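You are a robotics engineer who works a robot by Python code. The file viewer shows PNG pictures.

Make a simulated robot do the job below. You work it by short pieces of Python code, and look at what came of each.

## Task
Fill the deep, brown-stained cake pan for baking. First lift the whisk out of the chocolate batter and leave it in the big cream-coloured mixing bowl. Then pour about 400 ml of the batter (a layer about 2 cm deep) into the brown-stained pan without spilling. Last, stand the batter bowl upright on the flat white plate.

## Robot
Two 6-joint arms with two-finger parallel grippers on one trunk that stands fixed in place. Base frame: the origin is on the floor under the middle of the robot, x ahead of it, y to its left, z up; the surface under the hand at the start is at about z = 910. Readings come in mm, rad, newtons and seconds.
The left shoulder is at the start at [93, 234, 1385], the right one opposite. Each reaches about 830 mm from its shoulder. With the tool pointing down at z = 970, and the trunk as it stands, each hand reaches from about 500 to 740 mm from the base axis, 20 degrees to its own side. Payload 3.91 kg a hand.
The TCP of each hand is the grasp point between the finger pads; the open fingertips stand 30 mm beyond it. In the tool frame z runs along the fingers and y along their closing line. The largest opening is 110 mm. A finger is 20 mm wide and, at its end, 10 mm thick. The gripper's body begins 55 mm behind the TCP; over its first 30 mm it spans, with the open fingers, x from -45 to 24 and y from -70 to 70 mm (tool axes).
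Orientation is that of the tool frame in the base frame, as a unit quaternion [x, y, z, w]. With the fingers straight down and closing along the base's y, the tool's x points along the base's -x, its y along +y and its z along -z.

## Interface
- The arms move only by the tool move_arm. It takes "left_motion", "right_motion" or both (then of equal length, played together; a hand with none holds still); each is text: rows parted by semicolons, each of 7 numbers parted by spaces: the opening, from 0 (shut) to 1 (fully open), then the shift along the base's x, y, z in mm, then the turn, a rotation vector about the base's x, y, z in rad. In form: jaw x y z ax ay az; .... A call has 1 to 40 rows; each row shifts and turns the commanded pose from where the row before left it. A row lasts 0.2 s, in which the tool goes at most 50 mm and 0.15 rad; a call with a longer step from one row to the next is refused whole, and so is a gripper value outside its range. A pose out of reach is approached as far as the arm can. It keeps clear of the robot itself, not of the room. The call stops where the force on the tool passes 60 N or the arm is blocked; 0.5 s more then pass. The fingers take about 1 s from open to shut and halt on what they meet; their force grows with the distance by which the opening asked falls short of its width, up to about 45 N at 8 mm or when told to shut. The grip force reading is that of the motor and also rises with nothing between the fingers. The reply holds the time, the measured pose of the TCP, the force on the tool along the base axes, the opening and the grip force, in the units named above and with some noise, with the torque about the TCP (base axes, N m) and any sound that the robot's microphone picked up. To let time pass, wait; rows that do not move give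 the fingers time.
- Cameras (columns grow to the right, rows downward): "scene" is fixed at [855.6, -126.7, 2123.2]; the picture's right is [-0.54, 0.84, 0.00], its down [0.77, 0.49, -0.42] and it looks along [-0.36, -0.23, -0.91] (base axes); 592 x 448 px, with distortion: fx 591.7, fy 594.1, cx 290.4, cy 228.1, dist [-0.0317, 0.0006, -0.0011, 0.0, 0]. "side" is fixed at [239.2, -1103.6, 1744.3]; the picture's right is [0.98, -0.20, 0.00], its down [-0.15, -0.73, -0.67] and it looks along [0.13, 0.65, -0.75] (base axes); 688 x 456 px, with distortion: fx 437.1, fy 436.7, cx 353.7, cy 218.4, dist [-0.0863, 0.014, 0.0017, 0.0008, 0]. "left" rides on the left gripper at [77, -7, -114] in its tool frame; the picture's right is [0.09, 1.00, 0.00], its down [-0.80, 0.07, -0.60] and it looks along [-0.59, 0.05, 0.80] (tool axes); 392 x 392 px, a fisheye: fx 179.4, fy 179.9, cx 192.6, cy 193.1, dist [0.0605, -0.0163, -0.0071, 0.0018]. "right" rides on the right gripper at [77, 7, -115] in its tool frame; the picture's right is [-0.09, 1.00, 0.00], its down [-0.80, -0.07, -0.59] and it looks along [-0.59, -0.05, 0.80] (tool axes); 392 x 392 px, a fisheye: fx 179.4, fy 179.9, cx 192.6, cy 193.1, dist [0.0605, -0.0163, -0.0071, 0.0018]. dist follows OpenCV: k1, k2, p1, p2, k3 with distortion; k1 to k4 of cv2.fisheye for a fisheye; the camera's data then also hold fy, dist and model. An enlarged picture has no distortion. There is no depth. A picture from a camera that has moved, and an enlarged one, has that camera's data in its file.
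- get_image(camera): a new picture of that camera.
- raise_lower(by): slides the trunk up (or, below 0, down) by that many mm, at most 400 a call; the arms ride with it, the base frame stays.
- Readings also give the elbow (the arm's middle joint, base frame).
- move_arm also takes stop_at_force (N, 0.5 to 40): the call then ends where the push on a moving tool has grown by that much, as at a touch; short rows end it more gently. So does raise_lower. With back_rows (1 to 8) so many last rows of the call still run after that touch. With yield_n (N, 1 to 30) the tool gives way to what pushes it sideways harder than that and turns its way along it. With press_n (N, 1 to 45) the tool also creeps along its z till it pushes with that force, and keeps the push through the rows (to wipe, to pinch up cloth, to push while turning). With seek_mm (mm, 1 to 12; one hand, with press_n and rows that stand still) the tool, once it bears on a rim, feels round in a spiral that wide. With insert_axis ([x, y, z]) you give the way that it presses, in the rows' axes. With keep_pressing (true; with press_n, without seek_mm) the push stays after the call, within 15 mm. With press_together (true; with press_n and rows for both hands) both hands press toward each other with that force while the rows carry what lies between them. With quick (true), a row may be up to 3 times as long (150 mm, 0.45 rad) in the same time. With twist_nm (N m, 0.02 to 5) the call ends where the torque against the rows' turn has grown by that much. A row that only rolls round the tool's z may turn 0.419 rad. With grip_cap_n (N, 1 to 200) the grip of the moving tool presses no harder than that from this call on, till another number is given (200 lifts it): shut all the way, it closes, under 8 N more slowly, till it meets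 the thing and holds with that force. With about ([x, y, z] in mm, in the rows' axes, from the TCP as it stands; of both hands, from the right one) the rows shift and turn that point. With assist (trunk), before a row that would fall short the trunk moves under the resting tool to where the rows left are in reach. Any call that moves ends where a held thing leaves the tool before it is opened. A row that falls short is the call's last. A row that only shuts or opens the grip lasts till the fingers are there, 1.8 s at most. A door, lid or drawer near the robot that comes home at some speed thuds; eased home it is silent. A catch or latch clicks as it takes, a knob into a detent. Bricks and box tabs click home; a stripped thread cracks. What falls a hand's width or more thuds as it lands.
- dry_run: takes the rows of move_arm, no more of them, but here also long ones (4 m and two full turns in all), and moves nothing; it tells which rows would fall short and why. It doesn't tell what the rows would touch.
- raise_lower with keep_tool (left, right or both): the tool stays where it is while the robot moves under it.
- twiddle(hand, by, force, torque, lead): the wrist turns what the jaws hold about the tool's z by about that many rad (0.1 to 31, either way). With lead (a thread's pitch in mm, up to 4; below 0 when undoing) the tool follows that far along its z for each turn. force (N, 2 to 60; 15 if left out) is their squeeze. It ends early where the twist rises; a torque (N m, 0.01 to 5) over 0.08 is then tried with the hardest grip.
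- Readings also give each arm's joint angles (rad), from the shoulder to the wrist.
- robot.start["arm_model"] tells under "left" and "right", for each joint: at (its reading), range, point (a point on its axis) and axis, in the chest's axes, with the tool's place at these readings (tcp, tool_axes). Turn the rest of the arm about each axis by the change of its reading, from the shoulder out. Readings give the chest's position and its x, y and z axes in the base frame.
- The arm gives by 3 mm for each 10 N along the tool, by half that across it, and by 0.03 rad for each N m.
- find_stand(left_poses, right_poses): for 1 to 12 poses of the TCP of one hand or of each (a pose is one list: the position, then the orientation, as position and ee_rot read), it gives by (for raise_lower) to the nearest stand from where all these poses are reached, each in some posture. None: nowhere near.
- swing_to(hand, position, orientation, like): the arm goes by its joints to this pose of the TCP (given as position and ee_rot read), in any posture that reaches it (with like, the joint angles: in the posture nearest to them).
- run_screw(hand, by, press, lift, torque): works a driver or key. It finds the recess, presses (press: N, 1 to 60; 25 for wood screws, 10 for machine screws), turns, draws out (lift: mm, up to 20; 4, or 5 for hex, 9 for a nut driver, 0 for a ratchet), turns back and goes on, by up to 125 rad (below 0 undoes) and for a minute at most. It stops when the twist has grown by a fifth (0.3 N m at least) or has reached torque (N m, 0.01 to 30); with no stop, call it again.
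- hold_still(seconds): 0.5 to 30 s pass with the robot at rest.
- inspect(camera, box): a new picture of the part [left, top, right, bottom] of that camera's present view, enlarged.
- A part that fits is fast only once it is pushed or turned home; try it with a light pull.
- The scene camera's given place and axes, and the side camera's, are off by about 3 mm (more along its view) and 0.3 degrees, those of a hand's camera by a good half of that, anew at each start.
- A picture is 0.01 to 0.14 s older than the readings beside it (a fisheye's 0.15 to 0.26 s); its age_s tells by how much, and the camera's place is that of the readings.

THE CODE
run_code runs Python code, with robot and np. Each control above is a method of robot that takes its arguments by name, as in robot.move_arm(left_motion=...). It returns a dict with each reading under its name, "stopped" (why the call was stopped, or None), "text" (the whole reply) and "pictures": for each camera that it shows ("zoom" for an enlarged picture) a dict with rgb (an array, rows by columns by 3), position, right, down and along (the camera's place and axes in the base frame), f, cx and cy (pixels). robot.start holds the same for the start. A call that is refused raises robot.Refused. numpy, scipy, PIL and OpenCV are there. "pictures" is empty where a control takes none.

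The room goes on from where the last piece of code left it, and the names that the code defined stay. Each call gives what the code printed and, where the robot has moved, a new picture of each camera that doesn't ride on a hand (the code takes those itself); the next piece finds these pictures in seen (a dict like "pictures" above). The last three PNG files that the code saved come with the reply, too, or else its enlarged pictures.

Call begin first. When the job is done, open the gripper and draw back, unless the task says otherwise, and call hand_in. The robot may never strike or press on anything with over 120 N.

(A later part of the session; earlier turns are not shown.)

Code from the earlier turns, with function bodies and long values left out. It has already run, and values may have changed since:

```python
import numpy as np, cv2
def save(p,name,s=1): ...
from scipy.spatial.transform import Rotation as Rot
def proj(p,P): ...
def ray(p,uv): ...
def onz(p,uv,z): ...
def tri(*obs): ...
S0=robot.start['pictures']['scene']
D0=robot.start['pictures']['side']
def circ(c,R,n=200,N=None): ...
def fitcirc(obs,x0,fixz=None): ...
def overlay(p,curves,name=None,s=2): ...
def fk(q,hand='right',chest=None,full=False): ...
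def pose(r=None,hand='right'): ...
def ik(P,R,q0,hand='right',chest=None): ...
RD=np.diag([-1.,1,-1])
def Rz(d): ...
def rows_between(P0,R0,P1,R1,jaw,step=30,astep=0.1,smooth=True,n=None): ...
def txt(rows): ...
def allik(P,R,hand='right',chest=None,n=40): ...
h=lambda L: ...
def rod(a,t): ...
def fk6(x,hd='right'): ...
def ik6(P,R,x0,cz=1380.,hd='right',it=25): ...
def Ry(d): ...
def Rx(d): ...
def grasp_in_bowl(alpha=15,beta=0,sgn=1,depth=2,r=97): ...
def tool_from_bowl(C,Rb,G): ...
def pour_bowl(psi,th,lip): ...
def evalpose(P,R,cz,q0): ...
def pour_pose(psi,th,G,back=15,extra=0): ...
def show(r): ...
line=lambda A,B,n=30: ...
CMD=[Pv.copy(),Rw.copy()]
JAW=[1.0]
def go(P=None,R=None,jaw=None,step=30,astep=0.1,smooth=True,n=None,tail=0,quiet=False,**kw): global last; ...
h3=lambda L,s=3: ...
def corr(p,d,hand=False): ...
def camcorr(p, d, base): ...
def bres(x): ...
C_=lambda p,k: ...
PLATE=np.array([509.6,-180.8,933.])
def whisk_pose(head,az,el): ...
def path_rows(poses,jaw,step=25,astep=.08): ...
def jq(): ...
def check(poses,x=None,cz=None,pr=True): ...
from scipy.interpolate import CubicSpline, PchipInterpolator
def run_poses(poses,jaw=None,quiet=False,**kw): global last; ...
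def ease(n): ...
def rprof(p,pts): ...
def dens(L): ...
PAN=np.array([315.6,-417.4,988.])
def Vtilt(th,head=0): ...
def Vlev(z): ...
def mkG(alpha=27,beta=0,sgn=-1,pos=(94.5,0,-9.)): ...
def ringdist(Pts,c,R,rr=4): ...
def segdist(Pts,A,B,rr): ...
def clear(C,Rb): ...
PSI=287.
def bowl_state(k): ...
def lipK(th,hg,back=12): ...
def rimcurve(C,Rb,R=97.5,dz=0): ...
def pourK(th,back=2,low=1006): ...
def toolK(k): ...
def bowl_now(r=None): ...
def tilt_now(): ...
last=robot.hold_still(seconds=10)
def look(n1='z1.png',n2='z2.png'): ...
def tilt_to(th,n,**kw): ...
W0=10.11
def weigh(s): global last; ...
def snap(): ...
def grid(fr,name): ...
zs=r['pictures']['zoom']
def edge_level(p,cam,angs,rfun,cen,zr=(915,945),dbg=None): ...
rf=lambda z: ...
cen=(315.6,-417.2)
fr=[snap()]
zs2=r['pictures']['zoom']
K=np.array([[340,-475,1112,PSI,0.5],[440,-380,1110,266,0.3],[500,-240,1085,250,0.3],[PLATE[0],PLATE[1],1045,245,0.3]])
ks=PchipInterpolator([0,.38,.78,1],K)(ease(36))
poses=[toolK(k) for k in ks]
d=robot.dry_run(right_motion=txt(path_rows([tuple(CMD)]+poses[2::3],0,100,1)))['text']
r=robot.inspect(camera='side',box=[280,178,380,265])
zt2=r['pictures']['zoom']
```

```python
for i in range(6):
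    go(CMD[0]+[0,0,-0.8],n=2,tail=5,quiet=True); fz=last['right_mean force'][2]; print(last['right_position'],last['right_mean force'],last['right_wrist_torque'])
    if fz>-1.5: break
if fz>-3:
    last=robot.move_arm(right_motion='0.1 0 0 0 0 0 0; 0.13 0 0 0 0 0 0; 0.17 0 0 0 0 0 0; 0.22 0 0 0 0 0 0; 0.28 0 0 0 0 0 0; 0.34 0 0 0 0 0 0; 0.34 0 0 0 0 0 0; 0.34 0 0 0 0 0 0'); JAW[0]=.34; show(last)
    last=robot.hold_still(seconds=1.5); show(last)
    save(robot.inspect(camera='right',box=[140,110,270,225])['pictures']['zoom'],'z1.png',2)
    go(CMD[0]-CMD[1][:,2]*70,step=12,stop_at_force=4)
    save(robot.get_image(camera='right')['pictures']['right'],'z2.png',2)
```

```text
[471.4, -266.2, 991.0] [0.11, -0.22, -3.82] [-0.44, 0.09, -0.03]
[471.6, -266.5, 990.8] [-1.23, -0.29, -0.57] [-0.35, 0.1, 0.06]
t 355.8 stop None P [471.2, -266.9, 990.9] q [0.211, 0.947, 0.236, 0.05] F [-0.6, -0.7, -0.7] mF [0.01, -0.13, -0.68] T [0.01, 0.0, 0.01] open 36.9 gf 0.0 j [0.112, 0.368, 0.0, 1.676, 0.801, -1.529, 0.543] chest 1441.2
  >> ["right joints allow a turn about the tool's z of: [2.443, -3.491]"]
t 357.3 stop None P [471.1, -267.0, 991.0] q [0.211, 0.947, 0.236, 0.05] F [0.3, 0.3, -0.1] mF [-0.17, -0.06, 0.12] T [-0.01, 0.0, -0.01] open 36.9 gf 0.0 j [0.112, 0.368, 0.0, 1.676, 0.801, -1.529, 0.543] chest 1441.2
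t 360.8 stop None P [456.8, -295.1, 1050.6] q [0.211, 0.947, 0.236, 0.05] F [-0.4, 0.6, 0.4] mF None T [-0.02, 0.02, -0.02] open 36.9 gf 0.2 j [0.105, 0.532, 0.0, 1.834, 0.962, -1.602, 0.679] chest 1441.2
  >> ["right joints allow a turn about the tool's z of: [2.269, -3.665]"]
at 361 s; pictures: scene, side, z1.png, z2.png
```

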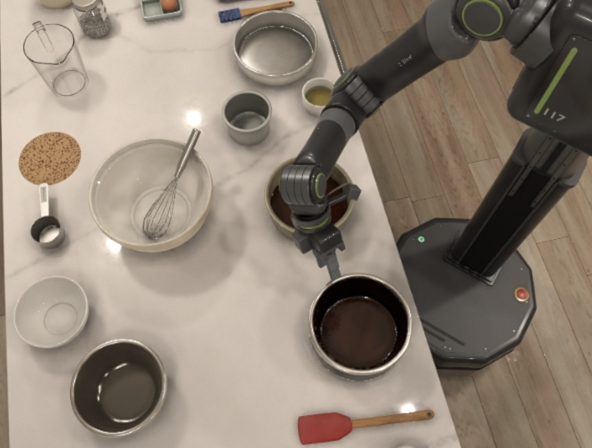

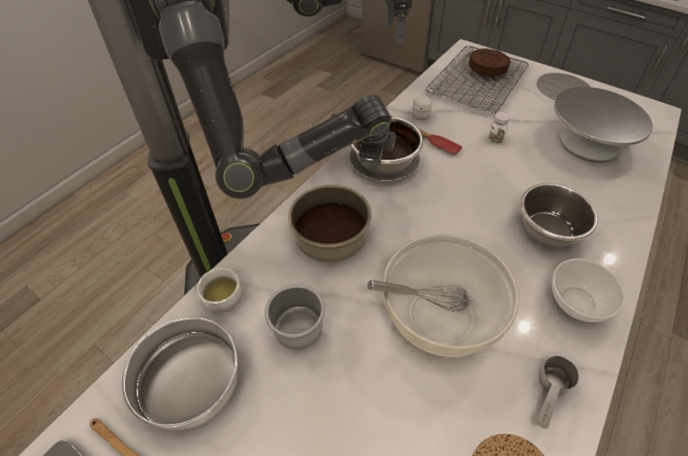

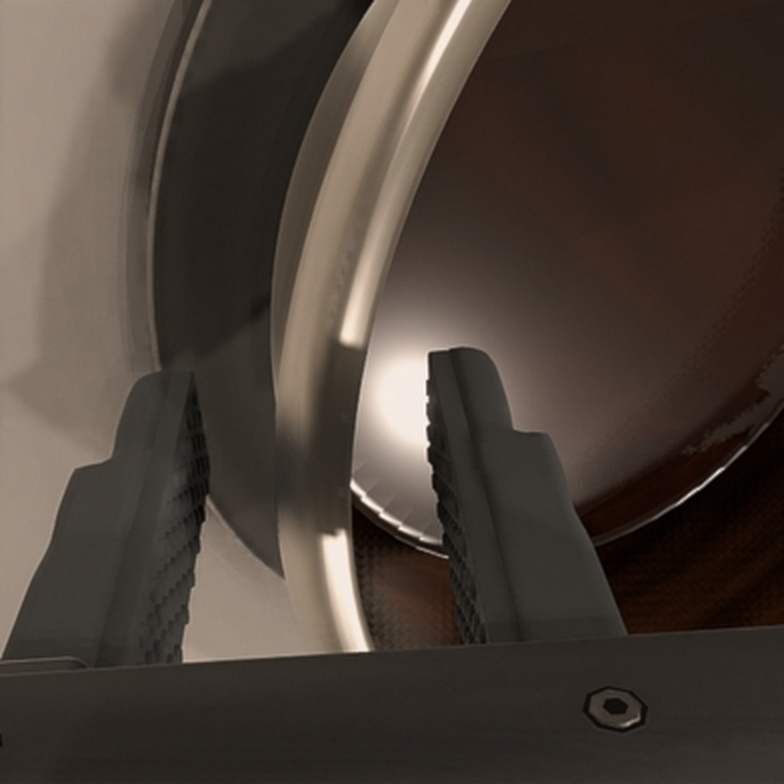

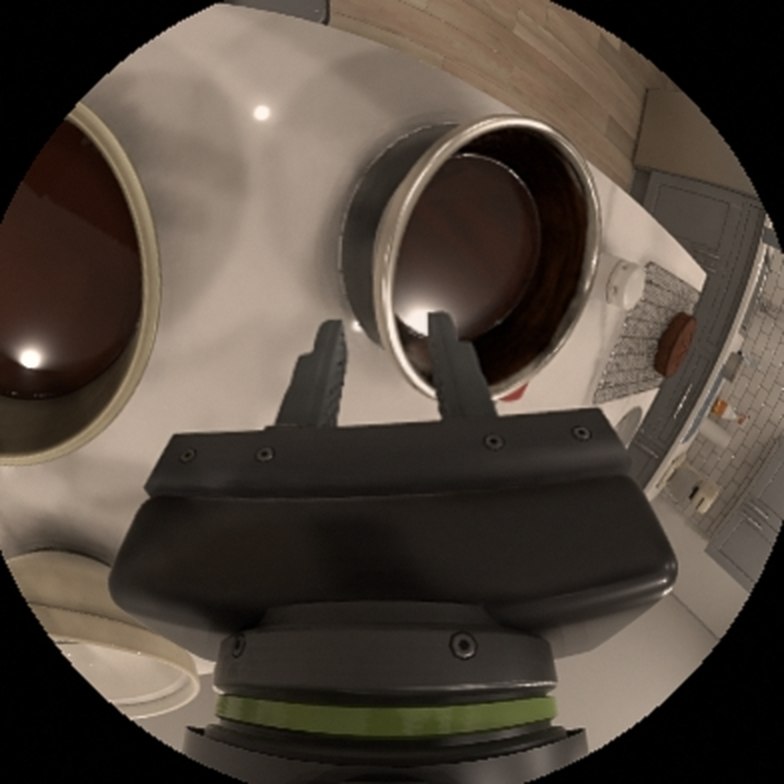

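```python
Pe=np.array([480.,-460,1230]); Re=Rz(-25)@Ry(-30)@RD
check([(CMD[0]+(Pe-CMD[0])*s,Rot.from_rotvec(Rot.from_matrix(Re@CMD[1].T).as_rotvec()*s).as_matrix()@CMD[1]) for s in (.3,.6,1)])
go(Pe,Re,jaw=1,step=25,tail=3)
last=robot.hold_still(seconds=3)
r=robot.inspect(camera='side',box=[270,110,530,360]); save(r['pictures']['zoom'],'z1.png',2)
r=robot.inspect(camera='scene',box=[190,140,430,410]); zf=r['pictures']['zoom']; overlay(C_(zf,'scene'),[circ(PLATE,99),circ(PAN,93.5)],'z2.png',2)
S1=robot.get_image(camera='scene')['pictures']['scene']; D1=robot.get_image(camera='side')['pictures']['side']
df=lambda a,b:(np.abs(a['rgb'].astype(int)-b['rgb'].astype(int))*3).clip(0,255)
save({'rgb':np.hstack([df(S0,S1),df(D0,D1)[:448]])},'z3.png',1.2)
```

```text
[ 464. -346. 1104.] [ 0.14  0.68  1.95  0.91 -1.64  0.76] err 0.1 margin 0.37 elbow [ 148. -456. 1176.]
[ 471. -395. 1158.] [ 0.17  0.85  2.03  0.86 -1.67  0.83] err 0.1 margin 0.34 elbow [ 153. -498. 1219.]
[ 480. -460. 1230.] [ 0.2   1.07  2.08  0.8  -1.66  0.87] err 0.3 margin 0.34 elbow [ 154. -542. 1284.]
t 365.2 stop None P [479.5, -457.5, 1229.0] q [0.209, 0.943, -0.055, 0.251] F [0.4, 0.1, 0.6] mF [0.09, 0.09, 0.08] T [-0.01, -0.02, -0.01] open 110.1 gf 0.1 j [0.202, 1.091, 0.0, 2.098, 0.813, -1.66, 0.888] chest 1441.5
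  >> ["right joints allow a turn about the tool's z of: [2.094, -3.84]"]
at 368 s; pictures: scene, side, z1.png, z2.png, z3.png
```

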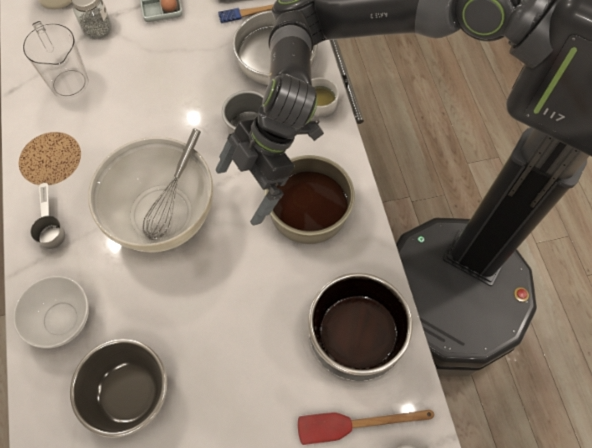

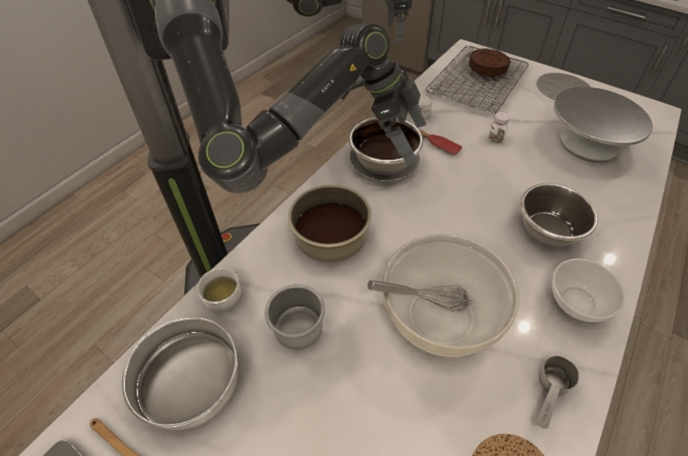

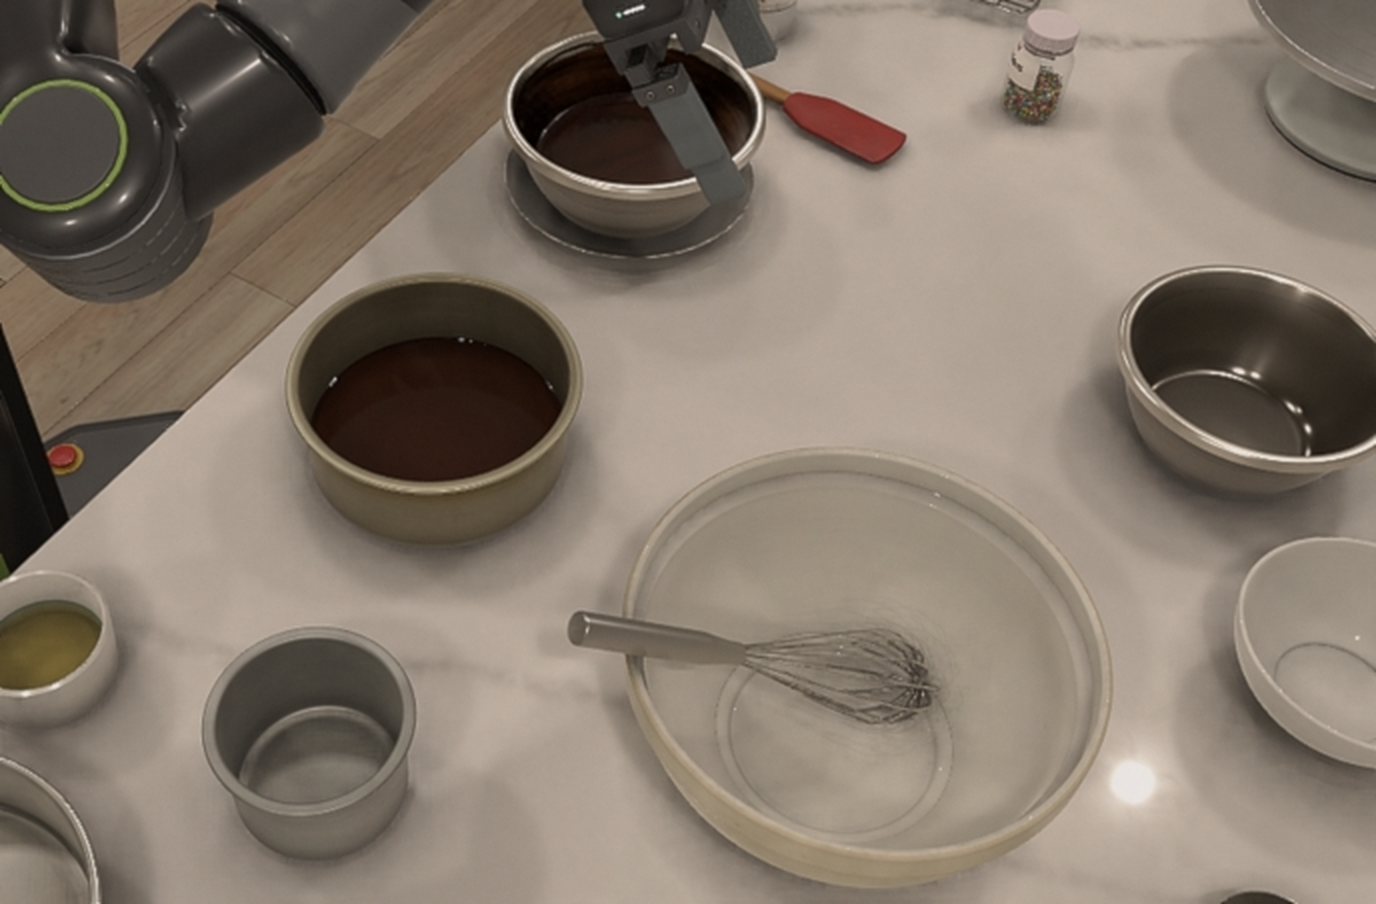

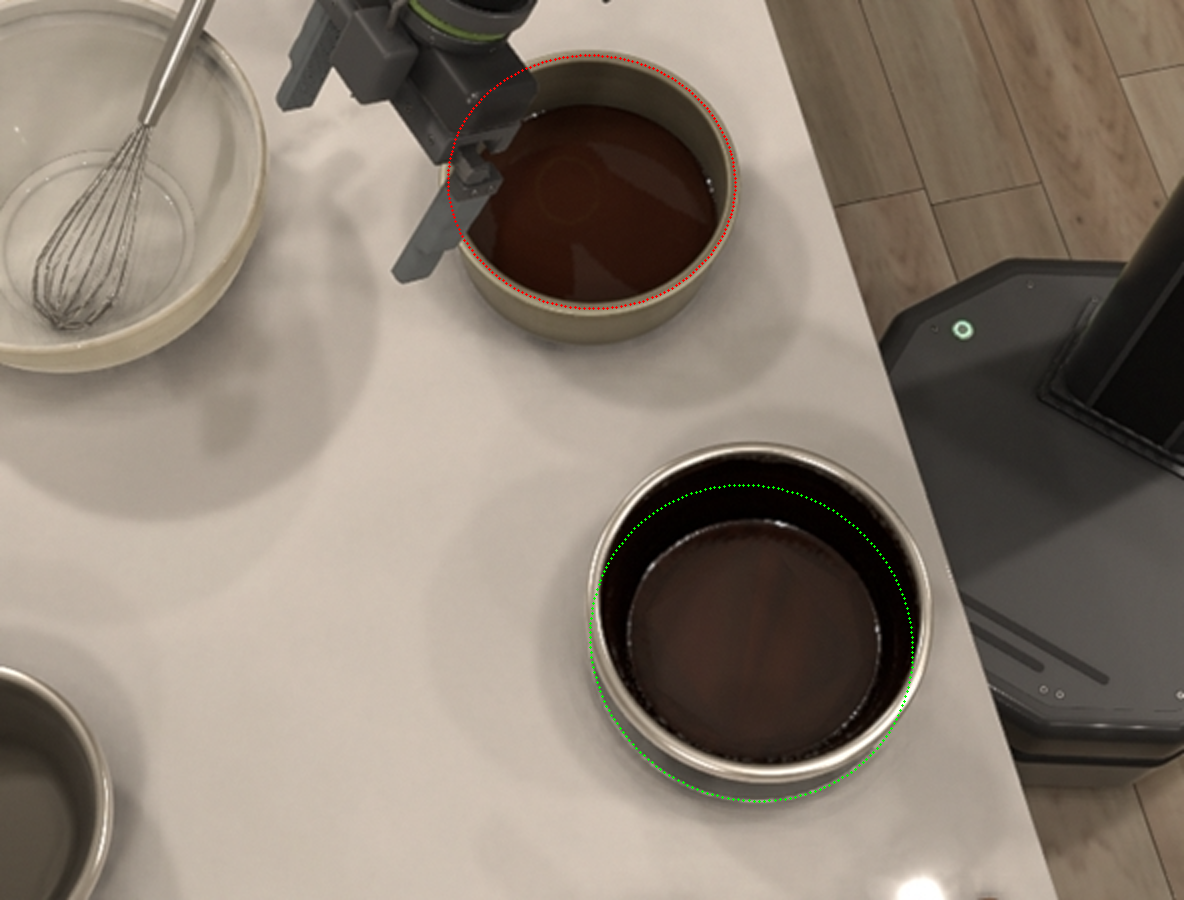

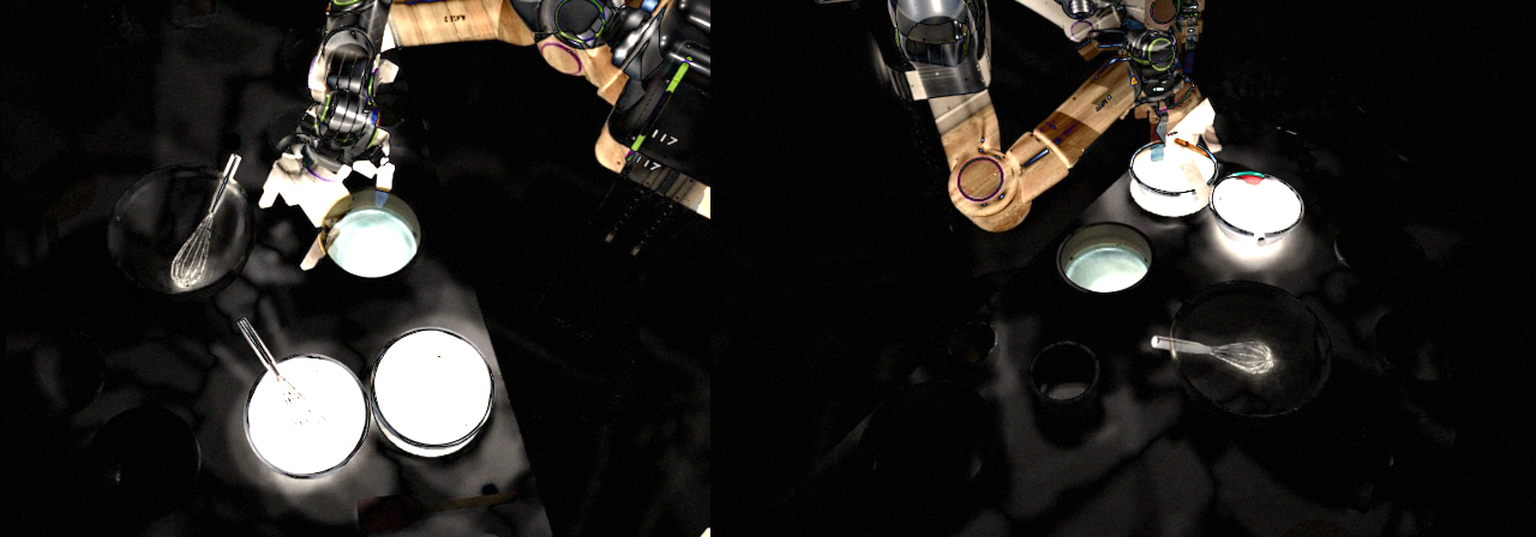

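```python
fs=[]
for i in range(3):
    fs.append(robot.inspect(camera='side',box=[360,255,480,335])['pictures']['zoom']['rgb'])
    if i<2: robot.hold_still(seconds=8)
d=(np.abs(fs[0].astype(int)-fs[2].astype(int))*4).clip(0,255)
save({'rgb':np.vstack([np.hstack(fs[:2]),np.hstack([fs[2],d])])},'z1.png')
```

```text
at 384 s; pictures: scene, side, z1.png
```

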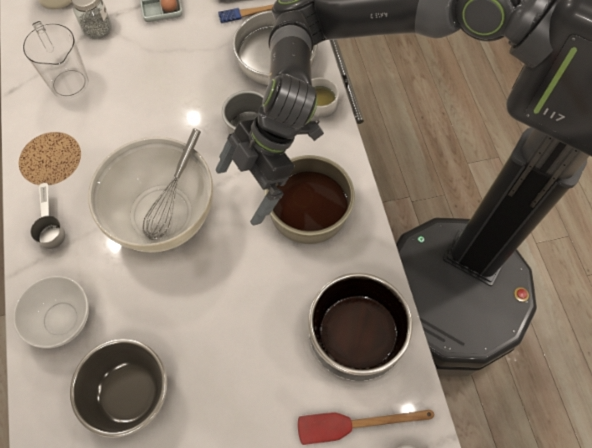

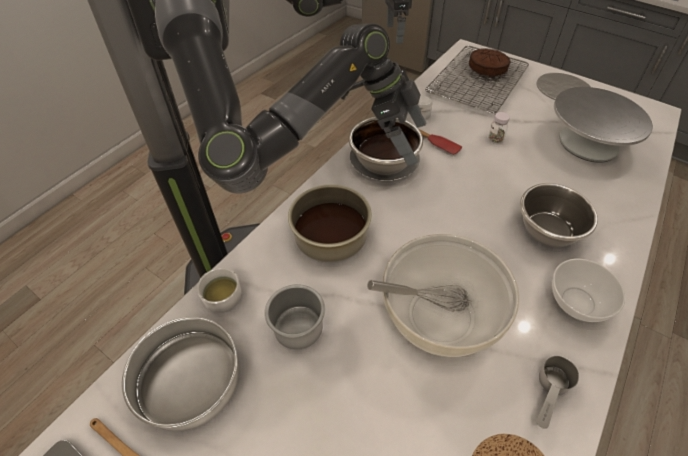

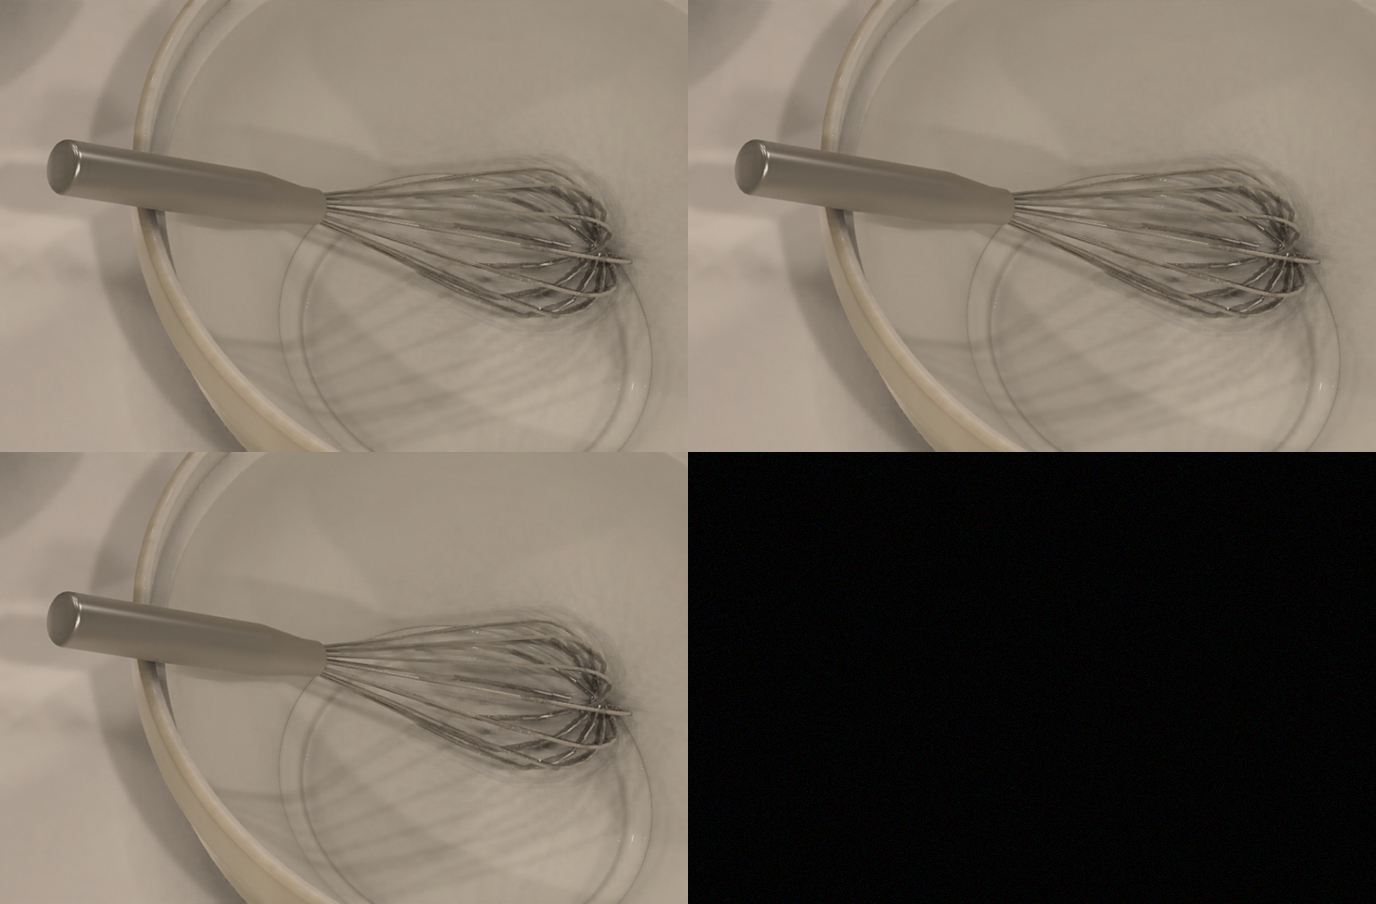

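Request:
hand_in()

```text
Handed in.
```

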